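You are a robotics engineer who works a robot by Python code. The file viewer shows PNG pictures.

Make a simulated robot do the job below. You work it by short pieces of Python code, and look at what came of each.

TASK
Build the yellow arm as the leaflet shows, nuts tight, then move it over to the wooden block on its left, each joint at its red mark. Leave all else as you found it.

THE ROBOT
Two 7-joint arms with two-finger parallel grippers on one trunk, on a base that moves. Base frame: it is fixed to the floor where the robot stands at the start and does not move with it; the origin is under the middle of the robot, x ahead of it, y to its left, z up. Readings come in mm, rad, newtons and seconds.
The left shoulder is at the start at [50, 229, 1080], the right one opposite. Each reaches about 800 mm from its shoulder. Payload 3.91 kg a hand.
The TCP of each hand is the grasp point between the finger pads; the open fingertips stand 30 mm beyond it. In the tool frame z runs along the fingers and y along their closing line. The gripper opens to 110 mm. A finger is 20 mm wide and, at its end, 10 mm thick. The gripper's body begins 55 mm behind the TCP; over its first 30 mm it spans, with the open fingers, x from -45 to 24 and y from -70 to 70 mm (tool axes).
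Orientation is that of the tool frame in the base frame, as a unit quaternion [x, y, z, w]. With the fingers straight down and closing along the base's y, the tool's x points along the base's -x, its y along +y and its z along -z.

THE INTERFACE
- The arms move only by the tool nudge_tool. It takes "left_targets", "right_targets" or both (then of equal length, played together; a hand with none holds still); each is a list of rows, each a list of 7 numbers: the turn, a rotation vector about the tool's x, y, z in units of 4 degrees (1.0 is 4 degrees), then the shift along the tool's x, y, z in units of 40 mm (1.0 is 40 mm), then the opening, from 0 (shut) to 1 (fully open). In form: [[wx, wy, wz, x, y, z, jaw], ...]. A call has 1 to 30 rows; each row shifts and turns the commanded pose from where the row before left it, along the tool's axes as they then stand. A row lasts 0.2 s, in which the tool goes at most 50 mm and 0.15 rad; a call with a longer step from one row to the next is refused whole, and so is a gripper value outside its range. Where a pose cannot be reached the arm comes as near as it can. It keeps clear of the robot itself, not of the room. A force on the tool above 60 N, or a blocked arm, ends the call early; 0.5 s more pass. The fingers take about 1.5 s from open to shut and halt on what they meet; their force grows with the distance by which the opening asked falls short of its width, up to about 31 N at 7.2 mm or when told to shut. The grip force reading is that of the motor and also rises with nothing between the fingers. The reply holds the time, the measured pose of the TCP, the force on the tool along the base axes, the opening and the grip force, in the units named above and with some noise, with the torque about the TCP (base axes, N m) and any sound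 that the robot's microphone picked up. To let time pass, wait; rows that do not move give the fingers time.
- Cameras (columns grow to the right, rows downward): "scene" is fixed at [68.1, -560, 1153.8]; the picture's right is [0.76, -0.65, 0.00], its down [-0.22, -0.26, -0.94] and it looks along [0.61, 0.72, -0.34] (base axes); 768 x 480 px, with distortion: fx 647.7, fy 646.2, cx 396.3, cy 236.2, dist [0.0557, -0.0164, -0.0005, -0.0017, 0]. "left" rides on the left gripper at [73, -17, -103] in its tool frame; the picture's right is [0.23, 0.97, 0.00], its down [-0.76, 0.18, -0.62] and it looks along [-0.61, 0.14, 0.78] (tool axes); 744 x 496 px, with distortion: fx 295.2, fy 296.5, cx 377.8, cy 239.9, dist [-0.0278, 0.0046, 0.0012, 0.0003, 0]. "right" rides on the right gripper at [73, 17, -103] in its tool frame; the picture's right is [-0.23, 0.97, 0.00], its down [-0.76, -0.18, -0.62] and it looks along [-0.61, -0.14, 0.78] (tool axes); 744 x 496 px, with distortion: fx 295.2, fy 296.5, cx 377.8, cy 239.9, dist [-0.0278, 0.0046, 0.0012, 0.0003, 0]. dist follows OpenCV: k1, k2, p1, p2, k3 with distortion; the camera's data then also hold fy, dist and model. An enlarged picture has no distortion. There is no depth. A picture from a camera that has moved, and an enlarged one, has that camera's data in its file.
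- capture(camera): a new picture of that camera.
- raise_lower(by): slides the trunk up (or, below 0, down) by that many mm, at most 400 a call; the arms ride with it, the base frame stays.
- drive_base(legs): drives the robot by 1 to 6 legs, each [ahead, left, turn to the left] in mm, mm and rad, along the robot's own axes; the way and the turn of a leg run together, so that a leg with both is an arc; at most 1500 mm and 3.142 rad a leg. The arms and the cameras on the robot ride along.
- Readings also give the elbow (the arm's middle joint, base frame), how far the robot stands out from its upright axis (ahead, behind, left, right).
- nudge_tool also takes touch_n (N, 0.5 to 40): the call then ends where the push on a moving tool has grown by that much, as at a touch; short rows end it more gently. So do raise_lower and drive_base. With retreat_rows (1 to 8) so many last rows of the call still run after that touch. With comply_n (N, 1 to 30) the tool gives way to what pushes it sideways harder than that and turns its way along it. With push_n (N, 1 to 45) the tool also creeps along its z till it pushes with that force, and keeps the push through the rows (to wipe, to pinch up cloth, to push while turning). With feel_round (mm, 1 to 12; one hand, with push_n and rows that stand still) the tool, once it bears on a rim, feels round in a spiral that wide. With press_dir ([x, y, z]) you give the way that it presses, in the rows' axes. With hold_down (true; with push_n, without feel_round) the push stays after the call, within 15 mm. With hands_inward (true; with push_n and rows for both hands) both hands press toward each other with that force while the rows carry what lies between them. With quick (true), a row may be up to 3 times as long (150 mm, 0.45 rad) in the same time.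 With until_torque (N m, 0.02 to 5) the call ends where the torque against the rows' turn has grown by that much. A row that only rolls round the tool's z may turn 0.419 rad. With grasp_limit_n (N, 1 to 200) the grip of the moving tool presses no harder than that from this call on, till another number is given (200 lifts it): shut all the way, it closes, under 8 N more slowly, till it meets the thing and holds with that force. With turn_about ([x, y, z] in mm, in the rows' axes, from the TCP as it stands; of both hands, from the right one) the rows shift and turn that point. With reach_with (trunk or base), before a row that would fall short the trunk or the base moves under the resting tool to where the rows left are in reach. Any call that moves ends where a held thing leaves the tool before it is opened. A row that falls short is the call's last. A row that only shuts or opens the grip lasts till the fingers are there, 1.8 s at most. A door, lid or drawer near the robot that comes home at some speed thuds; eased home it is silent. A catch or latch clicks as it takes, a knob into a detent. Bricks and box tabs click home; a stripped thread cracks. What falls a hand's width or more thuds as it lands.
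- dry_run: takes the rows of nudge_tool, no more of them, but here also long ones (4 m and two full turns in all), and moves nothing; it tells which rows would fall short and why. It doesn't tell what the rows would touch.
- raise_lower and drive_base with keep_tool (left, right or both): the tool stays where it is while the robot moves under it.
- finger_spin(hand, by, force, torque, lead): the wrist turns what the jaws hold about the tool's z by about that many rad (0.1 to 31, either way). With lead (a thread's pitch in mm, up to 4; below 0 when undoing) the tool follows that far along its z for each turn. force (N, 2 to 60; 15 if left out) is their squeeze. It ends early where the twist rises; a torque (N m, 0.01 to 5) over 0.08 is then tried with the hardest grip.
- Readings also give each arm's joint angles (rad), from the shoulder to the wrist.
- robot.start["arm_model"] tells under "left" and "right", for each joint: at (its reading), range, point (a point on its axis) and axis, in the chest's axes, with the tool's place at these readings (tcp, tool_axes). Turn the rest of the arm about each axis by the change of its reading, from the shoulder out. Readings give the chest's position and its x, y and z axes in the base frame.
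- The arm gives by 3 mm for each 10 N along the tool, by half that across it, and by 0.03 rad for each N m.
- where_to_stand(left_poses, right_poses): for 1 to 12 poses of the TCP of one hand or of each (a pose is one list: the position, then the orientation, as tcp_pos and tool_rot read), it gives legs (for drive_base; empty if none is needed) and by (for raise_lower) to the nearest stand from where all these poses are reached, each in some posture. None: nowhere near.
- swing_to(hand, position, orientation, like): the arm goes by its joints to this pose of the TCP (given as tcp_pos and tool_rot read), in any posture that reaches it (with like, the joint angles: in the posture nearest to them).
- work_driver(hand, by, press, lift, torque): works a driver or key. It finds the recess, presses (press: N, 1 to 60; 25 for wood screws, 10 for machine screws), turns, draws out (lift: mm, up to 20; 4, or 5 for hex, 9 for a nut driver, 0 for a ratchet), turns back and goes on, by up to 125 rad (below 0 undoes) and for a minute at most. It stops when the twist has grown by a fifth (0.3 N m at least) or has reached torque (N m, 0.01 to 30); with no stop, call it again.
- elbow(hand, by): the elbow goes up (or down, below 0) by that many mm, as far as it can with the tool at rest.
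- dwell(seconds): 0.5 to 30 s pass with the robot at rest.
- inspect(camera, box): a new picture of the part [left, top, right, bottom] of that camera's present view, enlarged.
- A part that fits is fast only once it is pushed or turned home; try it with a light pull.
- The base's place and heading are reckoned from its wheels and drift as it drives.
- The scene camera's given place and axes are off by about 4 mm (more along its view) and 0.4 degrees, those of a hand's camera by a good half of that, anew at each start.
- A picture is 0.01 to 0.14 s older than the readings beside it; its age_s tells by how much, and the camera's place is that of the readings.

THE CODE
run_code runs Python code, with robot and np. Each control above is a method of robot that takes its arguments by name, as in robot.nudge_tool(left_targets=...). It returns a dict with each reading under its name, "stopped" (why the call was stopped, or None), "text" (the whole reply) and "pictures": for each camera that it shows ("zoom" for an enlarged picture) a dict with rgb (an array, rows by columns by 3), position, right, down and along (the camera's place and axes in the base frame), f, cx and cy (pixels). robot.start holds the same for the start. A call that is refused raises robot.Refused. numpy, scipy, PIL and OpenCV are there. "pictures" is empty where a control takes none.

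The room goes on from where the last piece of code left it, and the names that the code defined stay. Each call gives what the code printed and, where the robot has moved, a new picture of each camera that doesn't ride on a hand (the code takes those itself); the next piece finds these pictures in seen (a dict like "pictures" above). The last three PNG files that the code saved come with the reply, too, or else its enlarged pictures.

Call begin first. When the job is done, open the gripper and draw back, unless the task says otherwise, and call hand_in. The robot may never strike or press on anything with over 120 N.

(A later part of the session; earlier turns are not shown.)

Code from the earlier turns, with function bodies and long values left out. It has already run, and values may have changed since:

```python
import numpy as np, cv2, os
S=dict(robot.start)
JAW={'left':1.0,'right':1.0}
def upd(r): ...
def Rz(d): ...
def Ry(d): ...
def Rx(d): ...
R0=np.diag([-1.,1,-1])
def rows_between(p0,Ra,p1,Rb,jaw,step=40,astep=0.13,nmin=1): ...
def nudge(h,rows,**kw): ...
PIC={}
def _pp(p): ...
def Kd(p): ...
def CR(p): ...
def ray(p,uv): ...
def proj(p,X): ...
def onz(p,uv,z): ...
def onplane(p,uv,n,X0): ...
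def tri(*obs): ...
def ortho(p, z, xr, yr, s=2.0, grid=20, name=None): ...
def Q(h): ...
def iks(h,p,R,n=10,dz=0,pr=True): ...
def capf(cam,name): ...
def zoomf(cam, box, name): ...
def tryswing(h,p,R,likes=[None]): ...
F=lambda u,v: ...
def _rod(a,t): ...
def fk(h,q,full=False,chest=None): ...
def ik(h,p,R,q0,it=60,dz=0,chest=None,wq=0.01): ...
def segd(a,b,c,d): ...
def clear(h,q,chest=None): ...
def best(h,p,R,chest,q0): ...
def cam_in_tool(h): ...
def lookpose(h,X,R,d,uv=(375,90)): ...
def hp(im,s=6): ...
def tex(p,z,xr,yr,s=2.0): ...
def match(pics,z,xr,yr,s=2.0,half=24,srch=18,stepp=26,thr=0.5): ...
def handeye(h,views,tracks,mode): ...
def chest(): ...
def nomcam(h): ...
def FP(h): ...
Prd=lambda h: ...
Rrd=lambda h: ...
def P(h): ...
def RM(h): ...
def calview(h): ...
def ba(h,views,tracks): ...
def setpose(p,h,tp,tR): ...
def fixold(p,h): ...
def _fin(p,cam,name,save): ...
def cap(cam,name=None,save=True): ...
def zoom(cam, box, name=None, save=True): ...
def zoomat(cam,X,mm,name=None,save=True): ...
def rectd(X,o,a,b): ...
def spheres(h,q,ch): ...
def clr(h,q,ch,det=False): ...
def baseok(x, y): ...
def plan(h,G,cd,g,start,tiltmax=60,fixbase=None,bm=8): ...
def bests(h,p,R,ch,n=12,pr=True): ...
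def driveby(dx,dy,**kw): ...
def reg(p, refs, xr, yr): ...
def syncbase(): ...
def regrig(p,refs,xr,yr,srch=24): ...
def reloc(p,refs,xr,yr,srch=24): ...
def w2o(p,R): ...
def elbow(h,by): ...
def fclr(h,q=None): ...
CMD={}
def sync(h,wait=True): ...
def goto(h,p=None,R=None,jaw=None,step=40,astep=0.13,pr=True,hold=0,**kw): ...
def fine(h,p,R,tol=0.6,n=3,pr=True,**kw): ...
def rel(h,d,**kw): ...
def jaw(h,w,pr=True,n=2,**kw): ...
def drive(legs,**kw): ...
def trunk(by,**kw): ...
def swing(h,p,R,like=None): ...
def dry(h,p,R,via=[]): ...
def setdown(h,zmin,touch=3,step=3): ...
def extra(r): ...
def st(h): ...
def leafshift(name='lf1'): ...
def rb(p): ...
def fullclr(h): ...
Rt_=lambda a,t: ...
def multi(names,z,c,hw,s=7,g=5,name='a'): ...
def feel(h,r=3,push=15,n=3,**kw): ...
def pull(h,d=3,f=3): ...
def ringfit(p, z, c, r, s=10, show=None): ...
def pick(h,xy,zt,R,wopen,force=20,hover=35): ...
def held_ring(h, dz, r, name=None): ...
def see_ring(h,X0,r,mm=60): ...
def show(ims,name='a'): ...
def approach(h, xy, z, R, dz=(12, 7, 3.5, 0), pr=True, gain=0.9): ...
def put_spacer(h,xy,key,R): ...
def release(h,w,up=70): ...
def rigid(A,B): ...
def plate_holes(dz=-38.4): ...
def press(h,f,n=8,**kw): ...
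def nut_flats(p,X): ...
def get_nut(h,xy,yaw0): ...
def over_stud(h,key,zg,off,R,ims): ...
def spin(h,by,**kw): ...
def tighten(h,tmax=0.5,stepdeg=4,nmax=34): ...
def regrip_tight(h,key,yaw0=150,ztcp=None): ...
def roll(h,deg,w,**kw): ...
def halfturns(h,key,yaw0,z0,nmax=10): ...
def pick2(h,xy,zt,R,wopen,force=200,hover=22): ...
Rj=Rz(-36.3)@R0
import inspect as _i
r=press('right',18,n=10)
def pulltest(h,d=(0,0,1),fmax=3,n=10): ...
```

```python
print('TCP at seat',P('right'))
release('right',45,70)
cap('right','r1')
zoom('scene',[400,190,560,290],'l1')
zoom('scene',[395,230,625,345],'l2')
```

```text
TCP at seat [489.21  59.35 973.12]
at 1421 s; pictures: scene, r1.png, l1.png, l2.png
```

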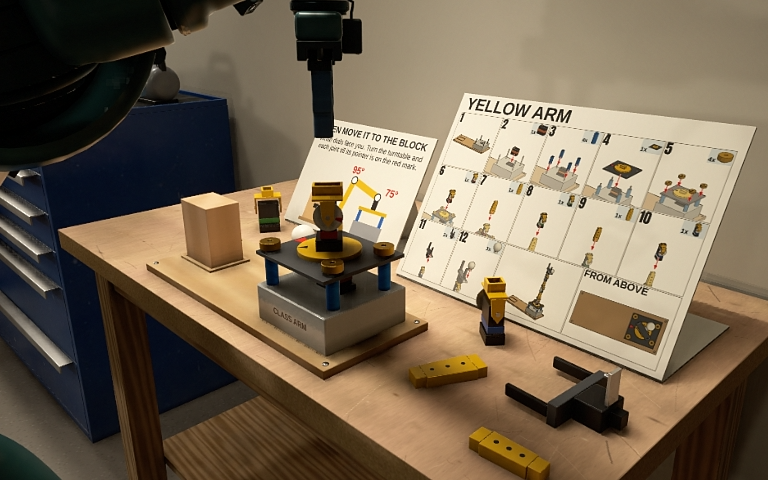

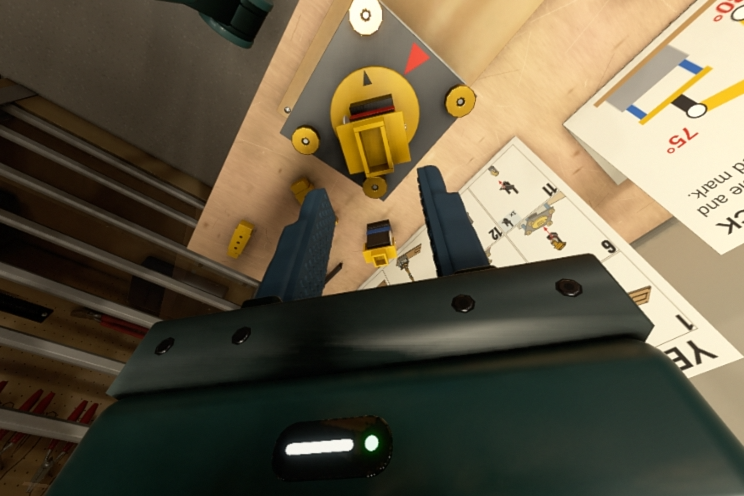

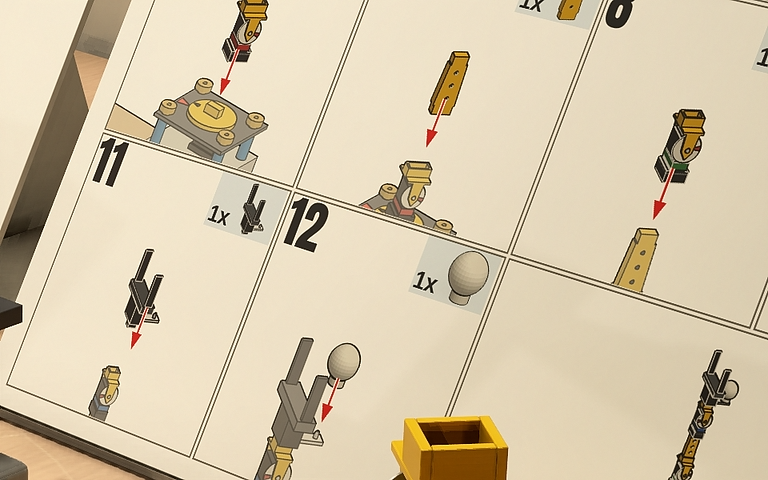

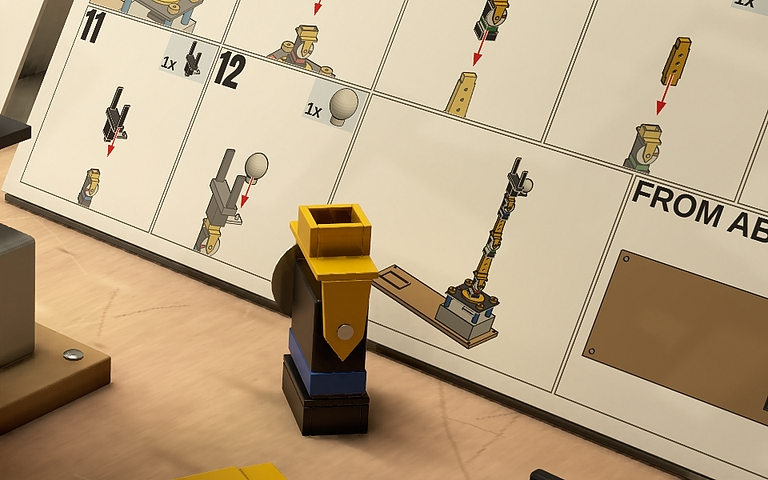

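```python
C=np.array([489.7,59.2]);nd=np.array([np.cos(np.radians(233.8)),np.sin(np.radians(233.8)),0]);ad=np.array([np.cos(np.radians(143.8)),np.sin(np.radians(143.8)),0]);up=np.array([0,0,1.])
def Rxz(x,z):
    x=np.array(x,float);z=np.array(z,float);return np.stack([x,np.cross(z,x),z],1)
RH=Rxz(up,-nd)
def C3(z): return np.array([C[0],C[1],z])
print(chest())
for nm,p,R in [('link1',C3(1000)+24.5*nd,RH),('link2',C3(1135)+24.5*nd,RH),('green top',C3(1130),Rj),('blue top',C3(1260),Rj)]:
    for dz in (-100,0,125):
        print(nm,dz);iks('right',p,R,10,dz)
```

```text
[np.float64(82.17795449853014), np.float64(84.77969253547795), 1153.0, np.float64(3.1695890775212643)]
link1 -100
   [ 1.68  1.1  -1.94  2.51 -0.52 -0.56 -1.19] margin 0.01 elbow [ 311.69 -403.49 1062.86]
   [ 0.12 -0.4   0.07  2.51 -2.33  1.53 -0.66] margin 0.00 elbow [191.03 -20.75 771.79]
   [-0.73  2.57  0.35  2.51  2.27  1.05  2.72] margin 0.00 elbow [ 339.84 -296.68 1237.6 ]
   [ 0.31  0.69 -0.43  2.51 -2.44  0.68  0.25] margin 0.01 elbow [ 244.7  -328.4   825.73]
   [ 0.14  0.15 -0.15  2.51 -2.26  1.1  -0.27] margin 0.01 elbow [ 207.79 -184.72  752.33]
   [ 0.99  1.1  -1.21  2.51 -0.06 -0.46 -1.81] margin 0.01 elbow [ 290.41 -404.53  973.83]
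link1 0
   [ 1.11  1.07 -1.72  2.36 -0.97 -0.52 -1.12] margin 0.16 elbow [ 302.08 -398.33 1076.28]
   [-0.17 -0.4   0.11  2.36 -2.14  1.34 -1.04] margin 0.00 elbow [108.03 -25.62 867.69]
   [ 0.04  0.71 -0.51  2.36 -2.42  0.35 -0.05] margin 0.16 elbow [ 179.65 -335.23  911.91]
   [-0.16  0.18 -0.16  2.36 -2.07  0.82 -0.7 ] margin 0.16 elbow [ 116.65 -195.46  848.09]
   [ 0.49  1.01 -1.05  2.36 -0.54 -0.29 -1.71] margin 0.16 elbow [ 248.27 -391.81  999.99]
link1 125
   [ 0.73  0.94 -1.63  2.03 -1.57 -0.55 -0.75] margin 0.48 elbow [ 285.39 -374.59 1128.14]
   [ 0.07  0.78 -0.83  2.03  0.7   0.11  3.  ] margin 0.00 elbow [ 182.86 -349.53 1049.58]
   [-0.26  0.31 -0.28  2.03 -1.55  0.52 -1.35] margin 0.48 elbow [  88.92 -236.5   986.81]
   [ 0.41  0.91 -1.26  2.03 -1.71 -0.35 -0.72] margin 0.48 elbow [ 241.67 -372.51 1093.66]
link2 -100
   [ 0.78  0.35 -0.24  2.48 -2.24  1.29  0.32] margin 0.04 elbow [ 367.73 -235.28  860.04]
   [ 0.73 -0.4   0.08  2.48 -2.48  1.85 -0.23] margin 0.00 elbow [341.17 -13.61 852.45]
   [ 0.74  0.08 -0.12  2.48  0.85 -1.51 -3.  ] margin 0.00 elbow [ 365.55 -155.66  837.26]
   [-0.2   2.47  0.43  2.48  2.43  0.6   3.  ] margin 0.00 elbow [ 219.29 -325.88 1292.38]
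   [ 0.91  0.67 -0.42  2.48 -2.23  1.02  0.55] margin 0.04 elbow [ 358.52 -317.74  914.02]
   [-0.62  2.12  0.92  2.48 -0.06 -0.41 -1.02] margin 0.04 elbow [ 266.14 -393.3  1189.71]
   [ 1.56  1.09 -1.18  2.48  0.68 -0.58 -2.01] margin 0.04 elbow [ 315.92 -400.83 1058.45]
link2 0
   none
link2 125
   [ 1.16  1.08 -1.75  2.38 -0.92 -0.53 -1.13] margin 0.14 elbow [ 304.17 -399.3  1209.28]
   [-0.15 -0.4   0.11  2.38 -2.16  1.35 -1.  ] margin 0.00 elbow [113.89 -25.23 992.21]
   [-1.15  2.53  0.42  2.38  2.11  1.14  2.54] margin 0.00 elbow [ 393.52 -303.6  1366.32]
   [ 0.06  0.7  -0.49  2.38 -2.42  0.39 -0.02] margin 0.14 elbow [ 183.49 -334.01 1036.57]
   [-0.14  0.17 -0.15  2.38 -2.1   0.85 -0.66] margin 0.14 elbow [ 122.93 -193.25  972.25]
   [ 0.54  1.03 -1.07  2.38 -0.49 -0.32 -1.72] margin 0.14 elbow [ 253.87 -394.06 1132.81]
green top -100
   [ 2.14  0.32 -1.46  1.45 -1.05  1.89 -1.2 ] margin 0.12 elbow [ 399.03 -208.   1216.05]
   [ 2.7   0.14 -2.29  1.45  2.72 -1.49  1.5 ] margin 0.14 elbow [ 288.51 -164.17 1326.63]
green top 0
   [ 1.99  0.39 -1.55  1.69 -1.16  1.7  -1.13] margin 0.31 elbow [ 415.79 -228.57 1273.82]
   [ 2.64  0.12 -2.38  1.69  2.69 -1.18  1.53] margin 0.17 elbow [ 305.23 -157.29 1417.48]
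green top 125
   [ 1.8   0.41 -1.7   1.83 -1.38  1.48 -1.06] margin 0.52 elbow [ 432.28 -235.09 1342.29]
   [ 2.48 -0.   -2.52  1.83  2.63 -0.82  1.57] margin 0.05 elbow [ 344.83 -120.26 1512.88]
   [ 1.26  0.32 -1.08  1.83  1.37 -2.01  2.07] margin 0.00 elbow [ 434.89 -209.66 1196.83]
blue top -100
   [ 2.56  0.09 -1.89  0.92 -0.65  2.01 -1.59] margin 0.00 elbow [ 319.65 -144.81 1308.43]
   [ 2.67  0.04 -2.17  0.92  2.71 -1.94  1.43] margin 0.07 elbow [ 292.44 -130.34 1325.01]
blue top 0
   [ 2.18  0.28 -1.44  1.36 -1.03  1.95 -1.23] margin 0.05 elbow [ 393.01 -198.32 1328.51]
   [ 2.7   0.13 -2.26  1.36  2.73 -1.58  1.49] margin 0.14 elbow [ 286.52 -161.37 1427.88]
blue top 125
   [ 2.    0.39 -1.54  1.68 -1.15  1.71 -1.13] margin 0.30 elbow [ 415.04 -227.9  1400.97]
   [ 2.64  0.12 -2.38  1.68  2.69 -1.2   1.53] margin 0.17 elbow [ 304.05 -158.18 1543.16]
at 1421 s; pictures: none, as the robot has not moved
```

```python
trunk(122);sync('right');sync('left');print(chest())
p=lookpose('right',C3(955),Rj,190,(375,110));print(p)
fine('right',p,Rj)
zoomat('right',C3(955),90,'s1')
Rb=Rz(-126.3)@R0
p=lookpose('right',C3(955),Rb,190,(375,110));print(p)
fine('right',p,Rb)
zoomat('right',C3(955),90,'s2')
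multi(['s1','s2'],955,C,(35,35),8,5,'a')
```

```text
trunk 1275.0 None []
[np.float64(82.17795449853014), np.float64(84.77969253547795), 1275.0, np.float64(3.1695890775212643)]
[ 506.69   40.09 1036.56]
R t 1427.1 p [ 505.9   40.5 1035.6] x [-0.81  0.59  0.  ] z [-0.  0. -1.] F [0.3, -1.2, -0.5] T [0.0, 0.0, 0.03] w 45.3 gf 0.0 q [ 1.65  0.46 -1.83  1.81 -1.55  1.34 -1.11]
[ 470.59   42.21 1036.56]
R t 1430.6 p [ 470.8   42.2 1036.9] x [0.59 0.81 0.  ] z [-0.  0. -1.] F [0.6, -0.2, -0.1] T [0.02, 0.03, 0.01] w 45.3 gf 0.1 q [ 1.67  0.47 -1.83  1.94 -1.57  1.33  0.58]
at 1431 s; pictures: scene, s1.png, s2.png, a.png
```

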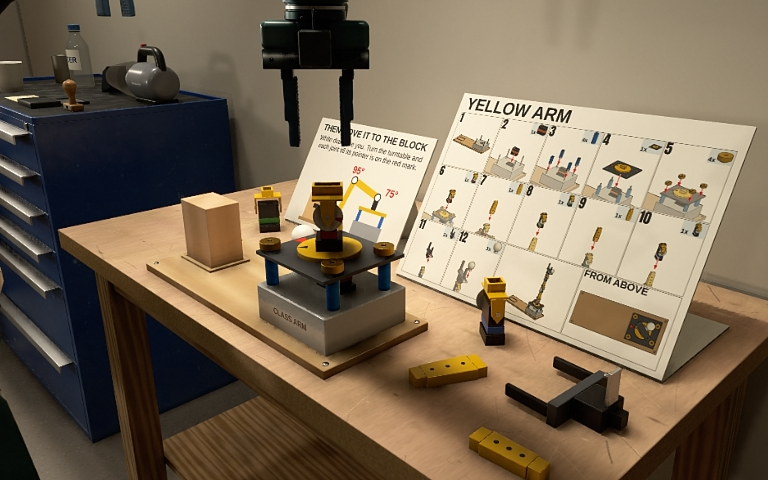

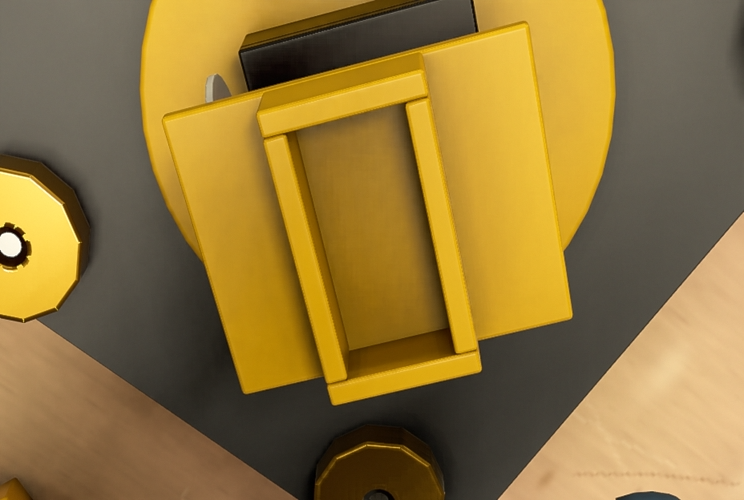

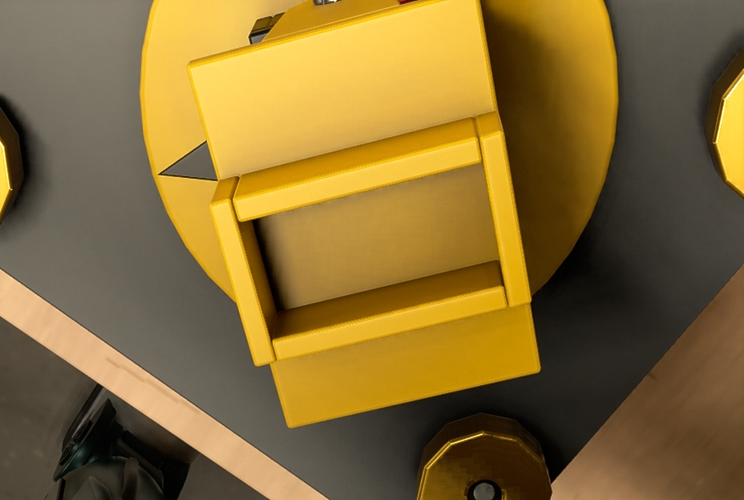

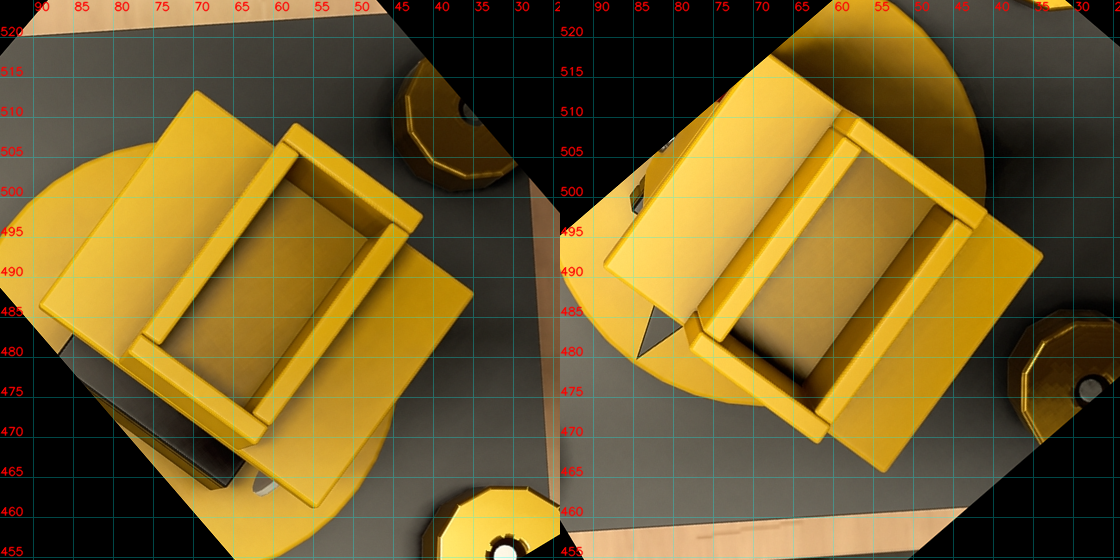

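```python
C=np.array([489.5,59.5])
Ra=Rz(-110)@R0
X=np.array([522,-128,773])
p=lookpose('right',X,Ra,220,(375,110));print(p)
goto('right',[490,-60,1040],Ra,pr=False)
fine('right',p,Ra)
zoomat('right',X,130,'s1')
Rb=Rz(-20)@R0
p=lookpose('right',X,Rb,220,(375,110));print(p)
fine('right',p,Rb)
zoomat('right',X,130,'s2')
multi(['s1','s2'],773,X,(55,40),7,5,'a')
```

```text
[ 512.81 -143.31  883.55]
R t 1434.9 p [ 514.1 -144.2  884. ] x [0.35 0.94 0.  ] z [ 0.  0. -1.] F [0.9, 0.4, 0.1] T [0.04, -0.01, 0.02] w 45.3 gf 0.0 q [ 1.43  0.87 -2.04  1.77 -1.8   1.03 -0.18]
[ 537.31 -137.19  883.55]
R t 1439.5 p [ 537.  -137.4  884.2] x [-0.94  0.34 -0.  ] z [-0.   -0.01 -1.  ] F [0.3, 0.0, 0.2] T [0.01, -0.01, 0.01] w 45.3 gf 0.0 q [ 1.5   0.79 -2.1   1.68 -1.71  1.01 -1.78]
at 1440 s; pictures: scene, s1.png, s2.png, a.png
```

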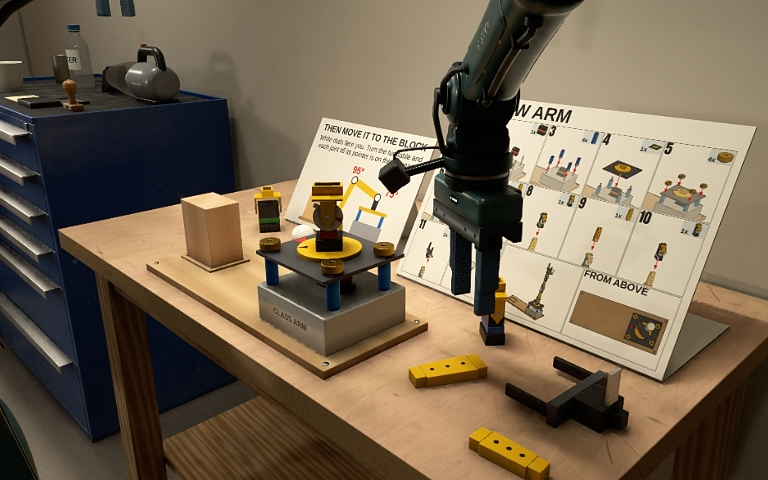

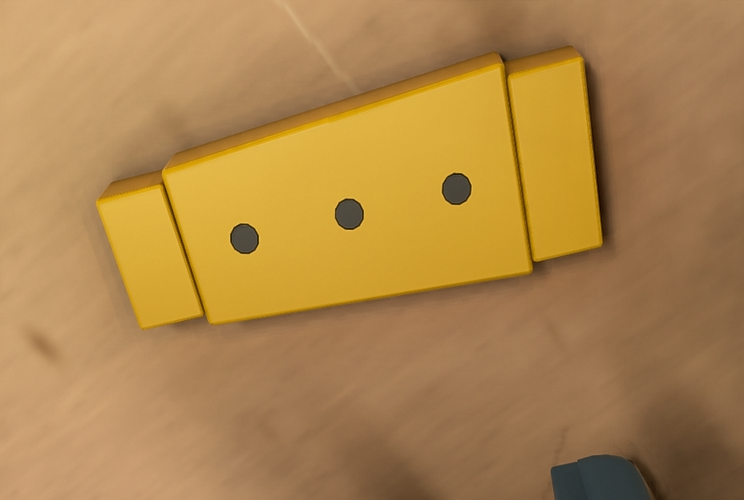

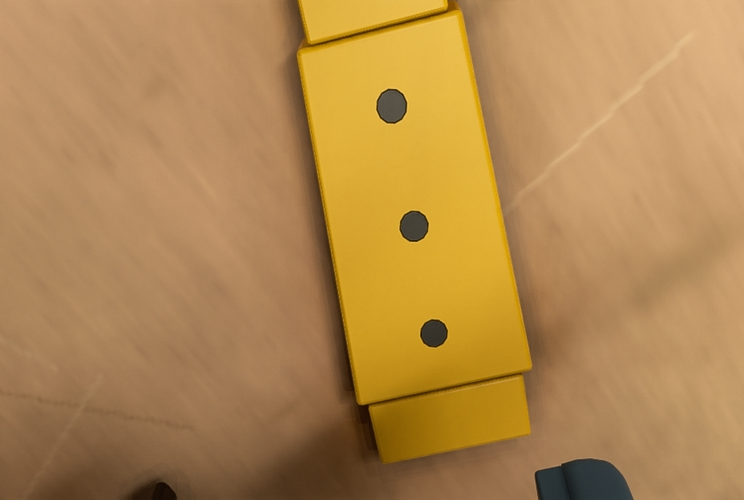

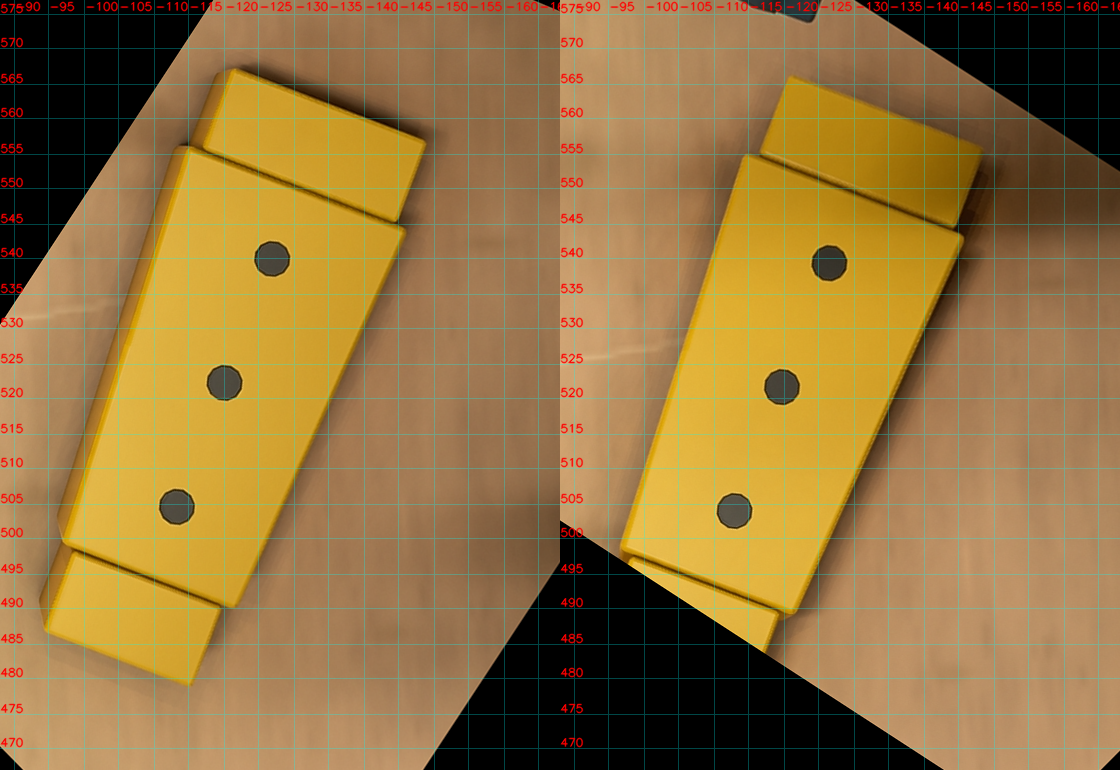

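```python
Rl=Rz(-21)@R0
goto('right',[522,-119.9,840],Rl,pr=False)
pick2('right',(522,-119.9),790.6,Rl,46)
cap('right','r1')
upd(robot.dwell(seconds=1.5));st('right')
zoomat('right',[522,-120,773],130,'s1')
```

```text
approach errs [[0.9, -0.6, 1.5], [-1.5, 0.3, -0.5], [0.4, -0.2, -0.3]] rot [0.27 0.19 0.44]
touched at [ 522.94 -120.2   790.84]
R t 1445.8 p [ 522.9 -120.2  790.8] x [-0.93  0.37 -0.01] z [ 0. -0. -1.] F [0.1, 0.7, -0.1] T [-0.01, 0.0, -0.02] w 30.2 gf 30.9 q [ 1.27  0.65 -2.12  1.48 -1.82  0.84 -1.71]
R t 1447.3 p [ 522.9 -120.2  790.8] x [-0.93  0.37 -0.01] z [ 0. -0. -1.] F [-0.5, 0.5, 0.4] T [0.02, 0.01, -0.02] w 30.2 gf 31.6 q [ 1.27  0.65 -2.12  1.48 -1.82  0.84 -1.71]
at 1447 s; pictures: scene, r1.png, s1.png
```

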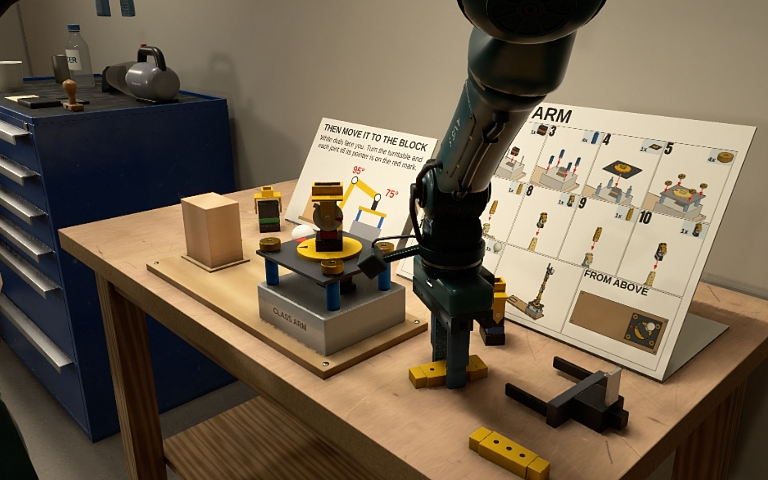

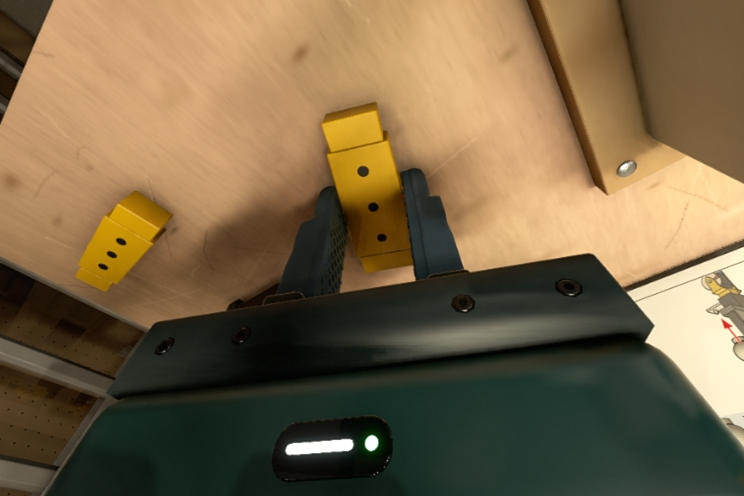

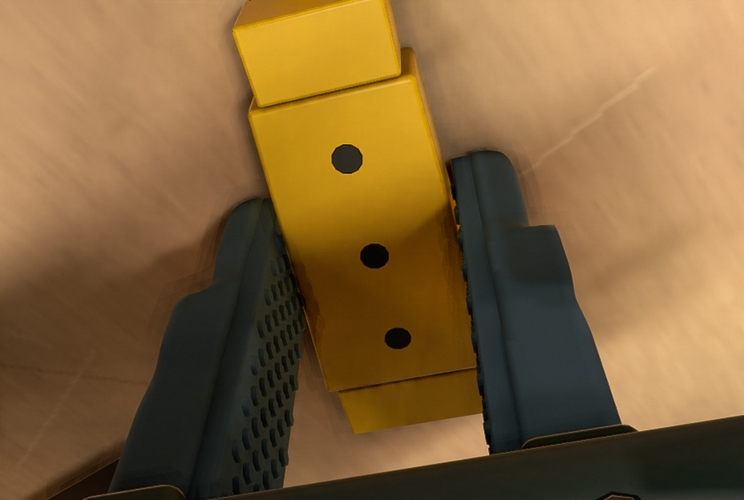

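```python
def tool_ortho(h,zt,xr=(-50,50),yr=(-30,30),s=7,name='a',pic=None):
    # picture in the tool frame: up = +x tool, left = +y tool (seen from behind the hand: mirrored)
    p=dict(PIC[pic]) if pic else dict(cap(h))
    a,b=FP(h)
    q=dict(p);q['position']=b.T@(np.array(p['position'])-a)
    for k in('right','down','along'): q[k]=b.T@np.array(p[k])
    return q
print(PIC['s1'].keys());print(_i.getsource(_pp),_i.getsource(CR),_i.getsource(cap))
def dots(p,guess,win=22):
    p=_pp(p);g=cv2.cvtColor(p['rgb'],cv2.COLOR_RGB2HSV)[...,2].astype(float);out=[]
    for u,v in guess:
        for it in range(2):
            u0,v0=int(round(u)),int(round(v));w=g[v0-win:v0+win+1,u0-win:u0+win+1]
            th=(np.median(np.r_[w[0],w[-1],w[:,0],w[:,-1]])+np.percentile(w,8))/2
            m=(w<th).astype(np.uint8);n,lab,stt,cen=cv2.connectedComponentsWithStats(m)
            k=1+np.argmax(stt[1:,4]);u,v=cen[k]+[u0-win,v0-win]
        out.append((u,v))
    return np.array(out)
def linkpose(h,pic,guess,zt):
    uv=dots(pic,guess);a,b=FP(h)
    X=np.array([b.T@(onplane(pic,x,b[:,2],a+b[:,2]*zt)-a) for x in uv])
    print(uv.round(1).tolist());print(X.round(2).tolist(),'ang',np.degrees(np.arctan2(*(X[0]-X[2])[1::-1])).round(2),'len',np.linalg.norm(X[0]-X[2]).round(2));return X
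g=[(347,158),(374,256),(398,338)]
linkpose('right','s1',g,17.8)
box=PIC['s1']
rel('right',[0,0,25],step=5)
rel('right',[0,0,60],step=15)
a,b=FP('right');zoomat('right',a+b@[0.9,0,17.8],130,'s2')
```

```text
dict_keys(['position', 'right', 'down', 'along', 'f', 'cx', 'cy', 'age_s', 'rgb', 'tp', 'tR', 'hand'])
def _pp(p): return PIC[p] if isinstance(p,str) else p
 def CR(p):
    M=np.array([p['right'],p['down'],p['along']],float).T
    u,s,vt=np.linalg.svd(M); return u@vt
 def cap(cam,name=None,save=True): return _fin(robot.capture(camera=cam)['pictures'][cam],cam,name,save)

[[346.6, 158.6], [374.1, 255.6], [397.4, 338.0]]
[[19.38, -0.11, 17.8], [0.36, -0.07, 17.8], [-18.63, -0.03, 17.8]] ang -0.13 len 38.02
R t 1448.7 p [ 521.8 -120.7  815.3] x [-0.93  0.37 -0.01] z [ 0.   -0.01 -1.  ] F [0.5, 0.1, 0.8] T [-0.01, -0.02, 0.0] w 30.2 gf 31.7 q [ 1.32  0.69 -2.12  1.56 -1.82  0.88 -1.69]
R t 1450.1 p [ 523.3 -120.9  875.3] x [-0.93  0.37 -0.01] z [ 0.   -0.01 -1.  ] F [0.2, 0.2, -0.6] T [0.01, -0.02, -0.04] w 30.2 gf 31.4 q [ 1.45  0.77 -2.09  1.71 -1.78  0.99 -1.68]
at 1450 s; pictures: scene, s2.png
```

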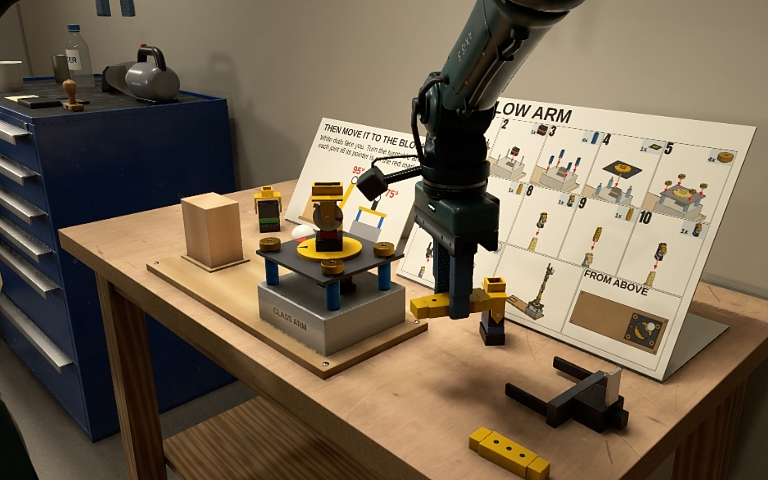

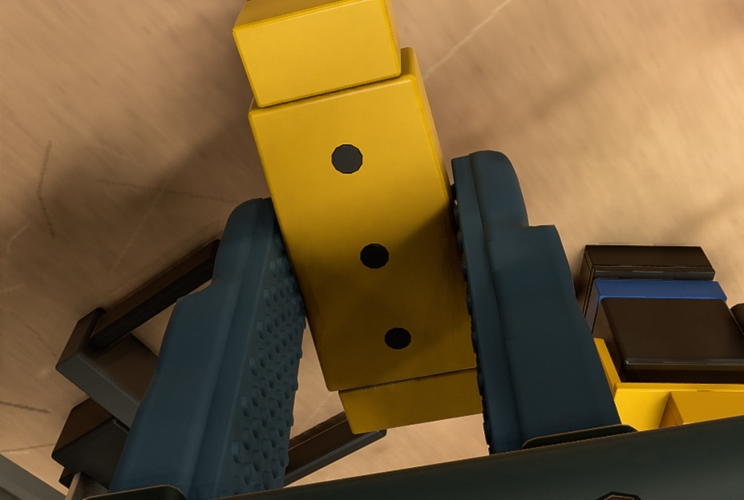

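```python
g0=[(346.6,158.6),(374.1,255.6),(397.4,338.0)]
nd=np.array([np.cos(np.radians(233.6)),np.sin(np.radians(233.6)),0]);ad=np.array([np.cos(np.radians(143.6)),np.sin(np.radians(143.6)),0]);RH=Rxz(up,-nd)
Rb=Rz(-126.4)@R0
goto('right',[520,-110,1040],step=30)
goto('right',[500,-20,1050],Rb,step=30)
pH=C3(1035)+24.8*nd
dry('right',pH,RH)
```

```text
R t 1451.8 p [ 518.3 -110.2 1037.8] x [-0.93  0.36 -0.  ] z [ 0. -0. -1.] F [0.0, -0.3, -0.4] T [0.0, -0.02, -0.01] w 30.2 gf 30.9 q [ 1.76  0.88 -1.96  1.94 -1.55  1.31 -1.68]
R t 1455.1 p [ 499.7  -20.6 1048.7] x [ 0.59  0.8  -0.  ] z [ 0.   -0.01 -1.  ] F [-0.3, -0.1, -0.3] T [0.02, 0.0, -0.01] w 30.2 gf 30.8 q [ 1.79  0.63 -1.94  1.95 -1.49  1.29  0.39]
4 every row is in reach
at 1455 s; pictures: scene
```

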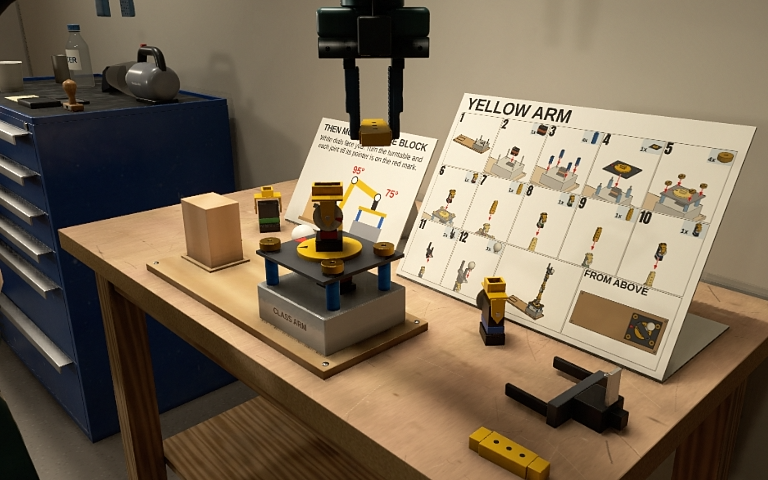

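```python
goto('right',pH+[0,0,10],Rb,step=30)
for t in (30,60,90):
    Rt=Rb@Ry(t)
    if t==30: print(Rt.round(2))
    goto('right',pH+[0,0,10],Rt,astep=0.08);print(extra(S) if False else '',S['right_elbow'],chest())
    if S['stopped']: break
print((RM('right').T@RH).round(3))
```

```text
R t 1456.3 p [ 474.5   39.2 1042.9] x [ 0.59  0.81 -0.  ] z [ 0. -0. -1.] F [0.7, 0.0, 0.2] T [-0.02, 0.03, -0.01] w 30.2 gf 31.4 q [ 1.76  0.46 -1.91  1.94 -1.5   1.28  0.56]
[[ 0.51  0.8   0.3 ]
 [ 0.7  -0.59  0.4 ]
 [ 0.5   0.   -0.87]]
R t 1458.1 p [ 474.3   38.5 1047. ] x [0.51 0.69 0.5 ] z [ 0.3   0.41 -0.86] F [-0.3, 0.9, -0.6] T [-0.01, -0.03, -0.02] w 30.2 gf 31.1 q [ 1.69  0.76 -1.93  2.25 -2.06  0.9   0.8 ]
 [390.1, -329.7, 1287.6] [np.float64(82.17795449853014), np.float64(84.77969253547795), 1272.0, np.float64(3.1695890775212643)]
R t 1460.1 p [ 475.1   39.7 1047.2] x [0.29 0.41 0.87] z [ 0.52  0.7  -0.5 ] F [0.0, -0.1, -0.6] T [-0.03, 0.01, -0.01] w 30.2 gf 30.8 q [ 1.09  1.01 -1.59  2.36 -2.86  0.62  0.96]
 [316.1, -387.8, 1183.6] [np.float64(82.17795449853014), np.float64(84.77969253547795), 1272.0, np.float64(3.1695890775212643)]
R t 1461.9 p [ 474.1   39.5 1044.5] x [ 0.   -0.01  1.  ] z [0.6 0.8 0. ] F [0.4, -0.4, 0.0] T [0.01, -0.01, -0.03] w 30.2 gf 30.4 q [ 0.02  0.79 -0.69  2.19 -2.88  0.05  0.34]
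 [170.3, -351.9, 1043.4] [np.float64(82.17795449853014), np.float64(84.77969253547795), 1272.0, np.float64(3.1695890775212643)]
[[ 1.    0.01 -0.  ]
 [-0.01  1.   -0.  ]
 [ 0.    0.    1.  ]]
at 1462 s; pictures: scene
```

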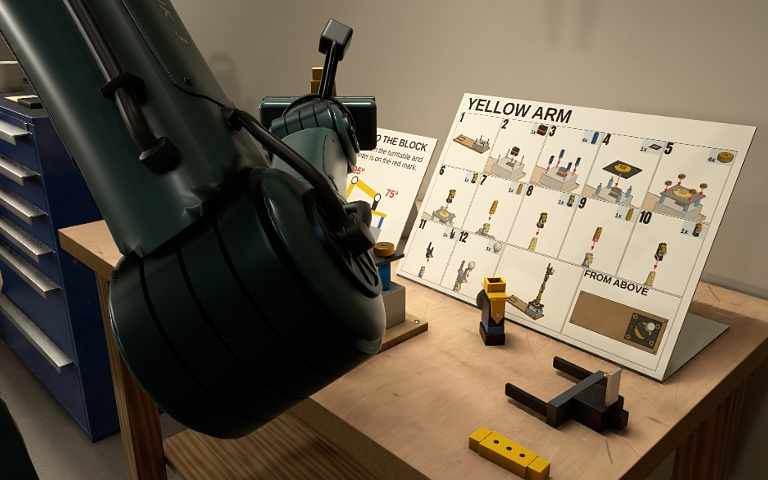

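```python
pS=C3(955+41.6)+24.8*nd   # TCP when the tenon's end is at the rim
dry('right',pS+[0,0,-12],RH)
approach('right',pS[:2],pS[2]+4,RH,dz=(25,15,7,3,0));st('right')
cap('right','r1')
zoomat('right',C3(957),70,'s1')
a,b=FP('right');zoomat('right',a+b@[0.9,0,17.8],130,'s2',save=False);linkpose('right','s2',g0,17.8)
```

```text
1 every row is in reach
approach errs [[-0.0, -0.2, 0.4], [0.4, 0.1, 1.1], [-1.9, -0.1, -0.4], [0.8, 0.4, -0.1], [-0.3, -0.4, -0.8]] rot [-0.16 -0.05  0.27]
R t 1465.1 p [ 475.1   40.  1001.4] x [ 0. -0.  1.] z [0.6 0.8 0. ] F [0.2, 1.0, -0.1] T [-0.01, 0.0, 0.04] w 30.2 gf 31.2 q [ 0.    0.75 -0.74  2.06 -2.88 -0.07  0.27]
[[346.7, 158.1], [374.0, 255.0], [397.4, 337.2]]
[[19.47, -0.07, 17.8], [0.48, -0.05, 17.8], [-18.45, 0.0, 17.8]] ang -0.11 len 37.91
at 1465 s; pictures: scene, r1.png, s1.png
```

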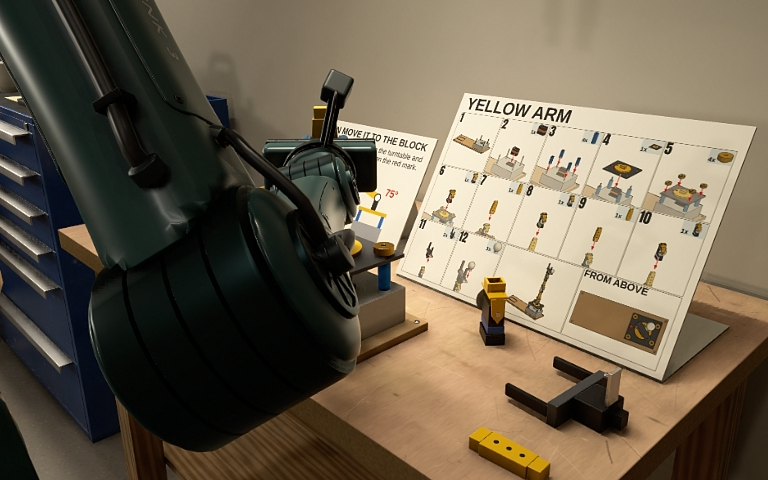

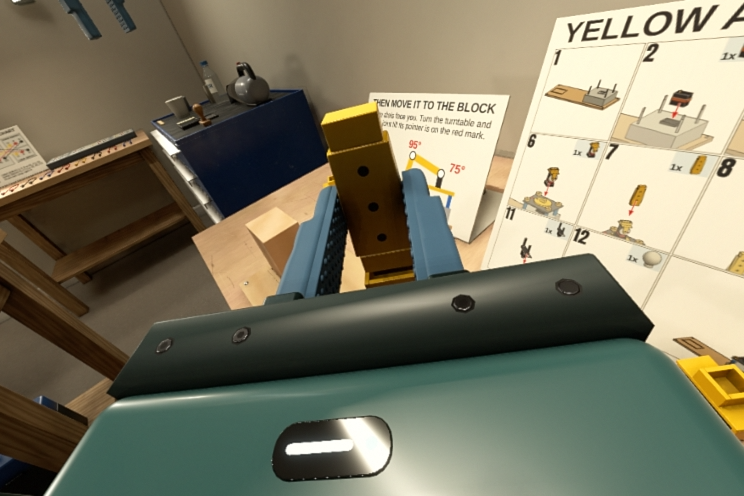

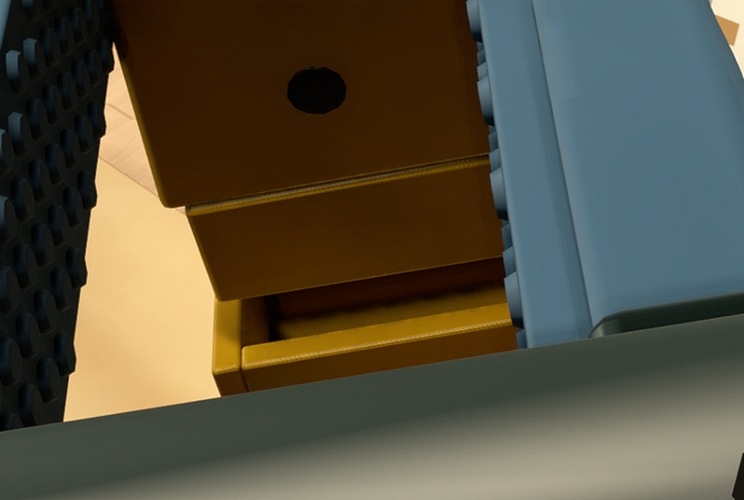

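```python
a,b=FP('right')
for nm,uv in [('outer corner',(212,373)),('inner corner',(242,346)),('inner edge right',(507,301))]:
    X=onz('s1',uv,955);print(nm,X,(b.T@(X-a)).round(2))
for nm,uv in [('tenon corner',(218,300)),('tenon edge',(502,255)),('shoulder',(186,208))]:
    print(nm,(b.T@(onplane('s1',uv,b[:,2],a+b[:,2]*17.8)-a)).round(2))
```

```text
outer corner [469.89  60.68 955.  ] [-46.47 -16.41  13.43]
inner corner [473.95  61.29 955.  ] [-46.47 -13.52  16.35]
inner edge right [494.84  45.99 955.  ] [-46.41  12.37  16.55]
tenon corner [-41.3  -14.63  17.8 ]
tenon edge [-41.58  12.75  17.8 ]
shoulder [-29.23 -14.55  17.8 ]
at 1465 s; pictures: none, as the robot has not moved
```

```python
a,b=FP('right');t=a+b@[0,1.3,-0.9];print(t)
goto('right',CMD['right'][0]+b@[0,1.3,-0.9]+[0,0,-2],step=2,hold=1)
zoomat('right',C3(957),70,'s1')
r=goto('right',CMD['right'][0]+[0,0,-14],step=2,touch_n=4);print(r['stopped'],extra(r))
zoomat('right',C3(957),70,'s2')
```

```text
[ 475.58   38.48 1001.4 ]
R t 1465.8 p [474.9  38.  998.2] x [ 0. -0.  1.] z [ 0.6  0.8 -0. ] F [-0.8, -0.2, -0.4] T [0.0, 0.0, -0.02] w 30.2 gf 30.5 q [ 0.    0.76 -0.74  2.05 -2.88 -0.07  0.27]
R t 1467.3 p [474.9  38.8 995.7] x [-0.   -0.01  1.  ] z [0.6  0.8  0.01] F [-0.2, 0.3, 0.1] T [0.02, -0.01, 0.0] w 30.2 gf 31.0 q [ 0.02  0.77 -0.78  2.04 -2.65 -0.1   0.05] STOP: touch
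stopped in row 5 (right hand): the force on the tool changed by as much as was asked; the commanded pose now lies on the row's line, as far along as the tool got []
at 1467 s; pictures: scene, s1.png, s2.png
```

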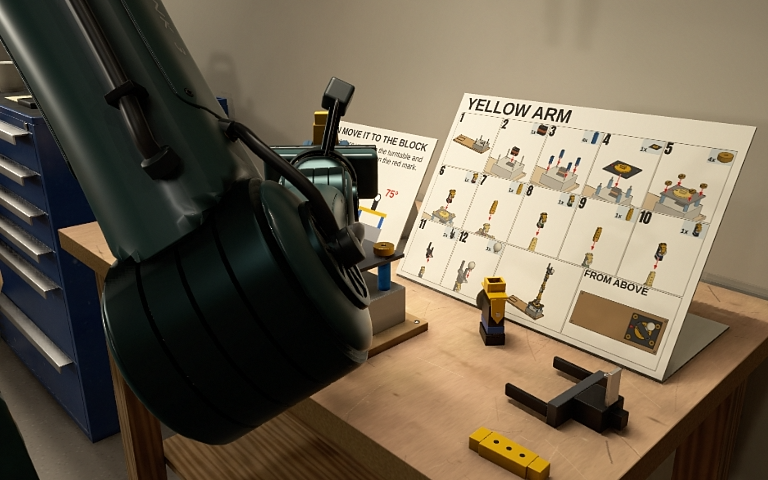

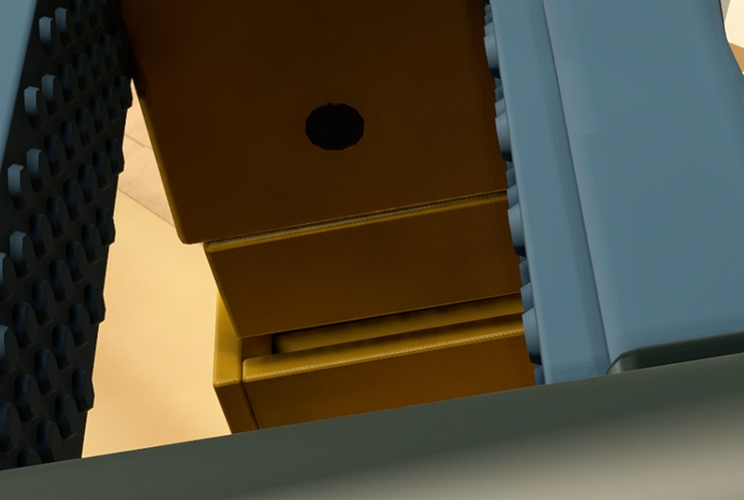

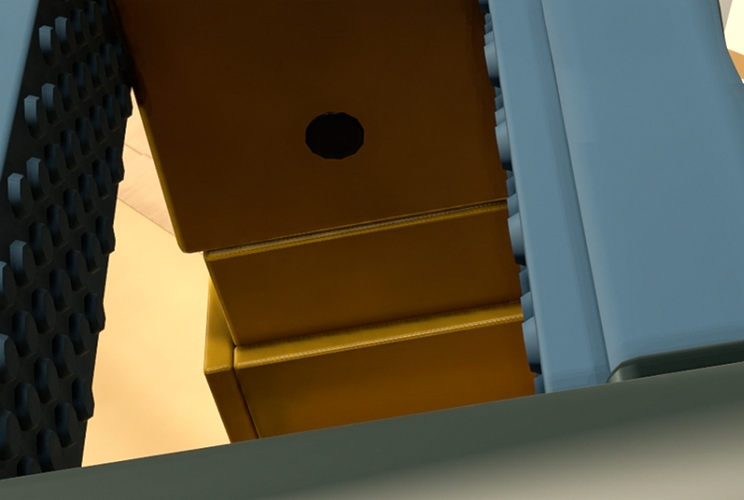

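```python
r=feel('right',2,16,press_dir=[-1,0,0]);print(r['text'][:300])
zoomat('right',C3(957),70,'s2')
```

```text
R t 1471.0 p [476.4  39.6 983. ] x [-0.02 -0.03  1.  ] z [0.6  0.8  0.04] F [-0.8, 1.6, 0.0] T [0.07, 0.04, 0.0] w 30.3 gf 31.2 q [ 0.03  0.75 -0.81  1.98 -2.65 -0.18  0.03] STOP: stopped in row 3 (right hand): it sank and bears again, or is held from two sides; the commanded pose is now the measured one the right tool went since the first touch: [0.9, 1.3, -12.6] heard: snap
   mean [0.23, -1.12, 7.22]
t: 1471.0
left_tcp_pos: [432.0, 518.8, 1163.6]
left_tool_rot: [0.818, -0.576, -0.003, 0.001]
left_contact_force: [0.2, -0.6, 0.0]
left_mean force: [-0.18, 0.11, 0.05]
left_wrist_torque: [0.02, -0.03, 0.0]
left_grip_width: 33.0
left_finger_force: 0.1
left_joint angles: [1.988, 1.456, -1.756, 1.927, -
at 1471 s; pictures: scene, s2.png
```

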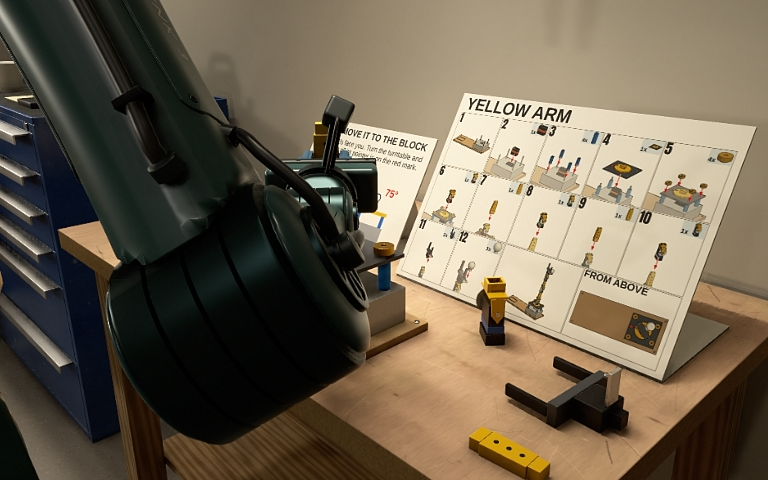

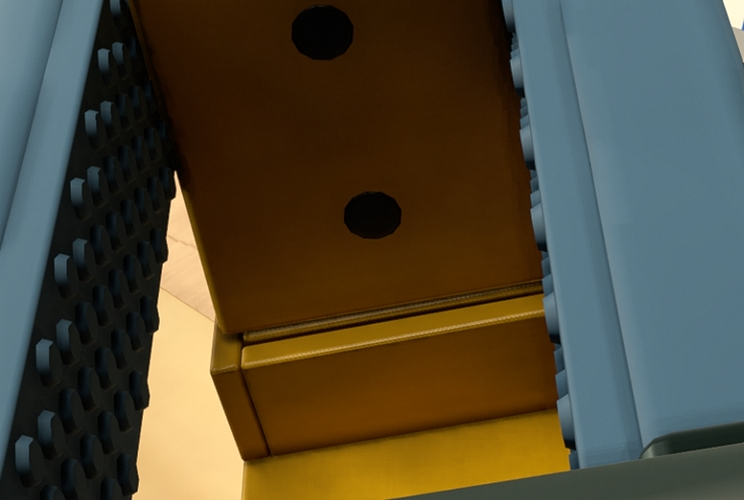

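```python
pulltest('right')
rel('right',[0,0,-1],pr=False)
jaw('right',60);
goto('right',P('right')+nd*15+[0,0,100],RH,step=20)
cap('right','r1')
```

```text
0 [-0.7  0.4 -0.5] [-1.5  1.9 -0.5] []
1 [-0.7  0.4 -0.7] [-2.1  2.6 -2.7] []
2 [-0.3  0.7  0.8] [-1.9  2.  -3.8] []
R t 1474.5 p [476.9  39.1 983.5] x [-0.02 -0.03  1.  ] z [0.6  0.8  0.03] F [0.4, -0.1, 0.3] T [-0.02, -0.03, 0.0] w 60.5 gf 0.0 q [ 0.05  0.77 -0.83  1.98 -2.56 -0.18 -0.04]
R t 1476.2 p [ 468.3   27.5 1084.9] x [0. 0. 1.] z [ 0.6  0.8 -0. ] F [0.0, 0.9, -0.3] T [0.01, -0.02, 0.03] w 60.5 gf 0.1 q [-0.05  0.78 -0.53  2.31 -2.39  0.19 -0.12]
at 1476 s; pictures: scene, r1.png
```

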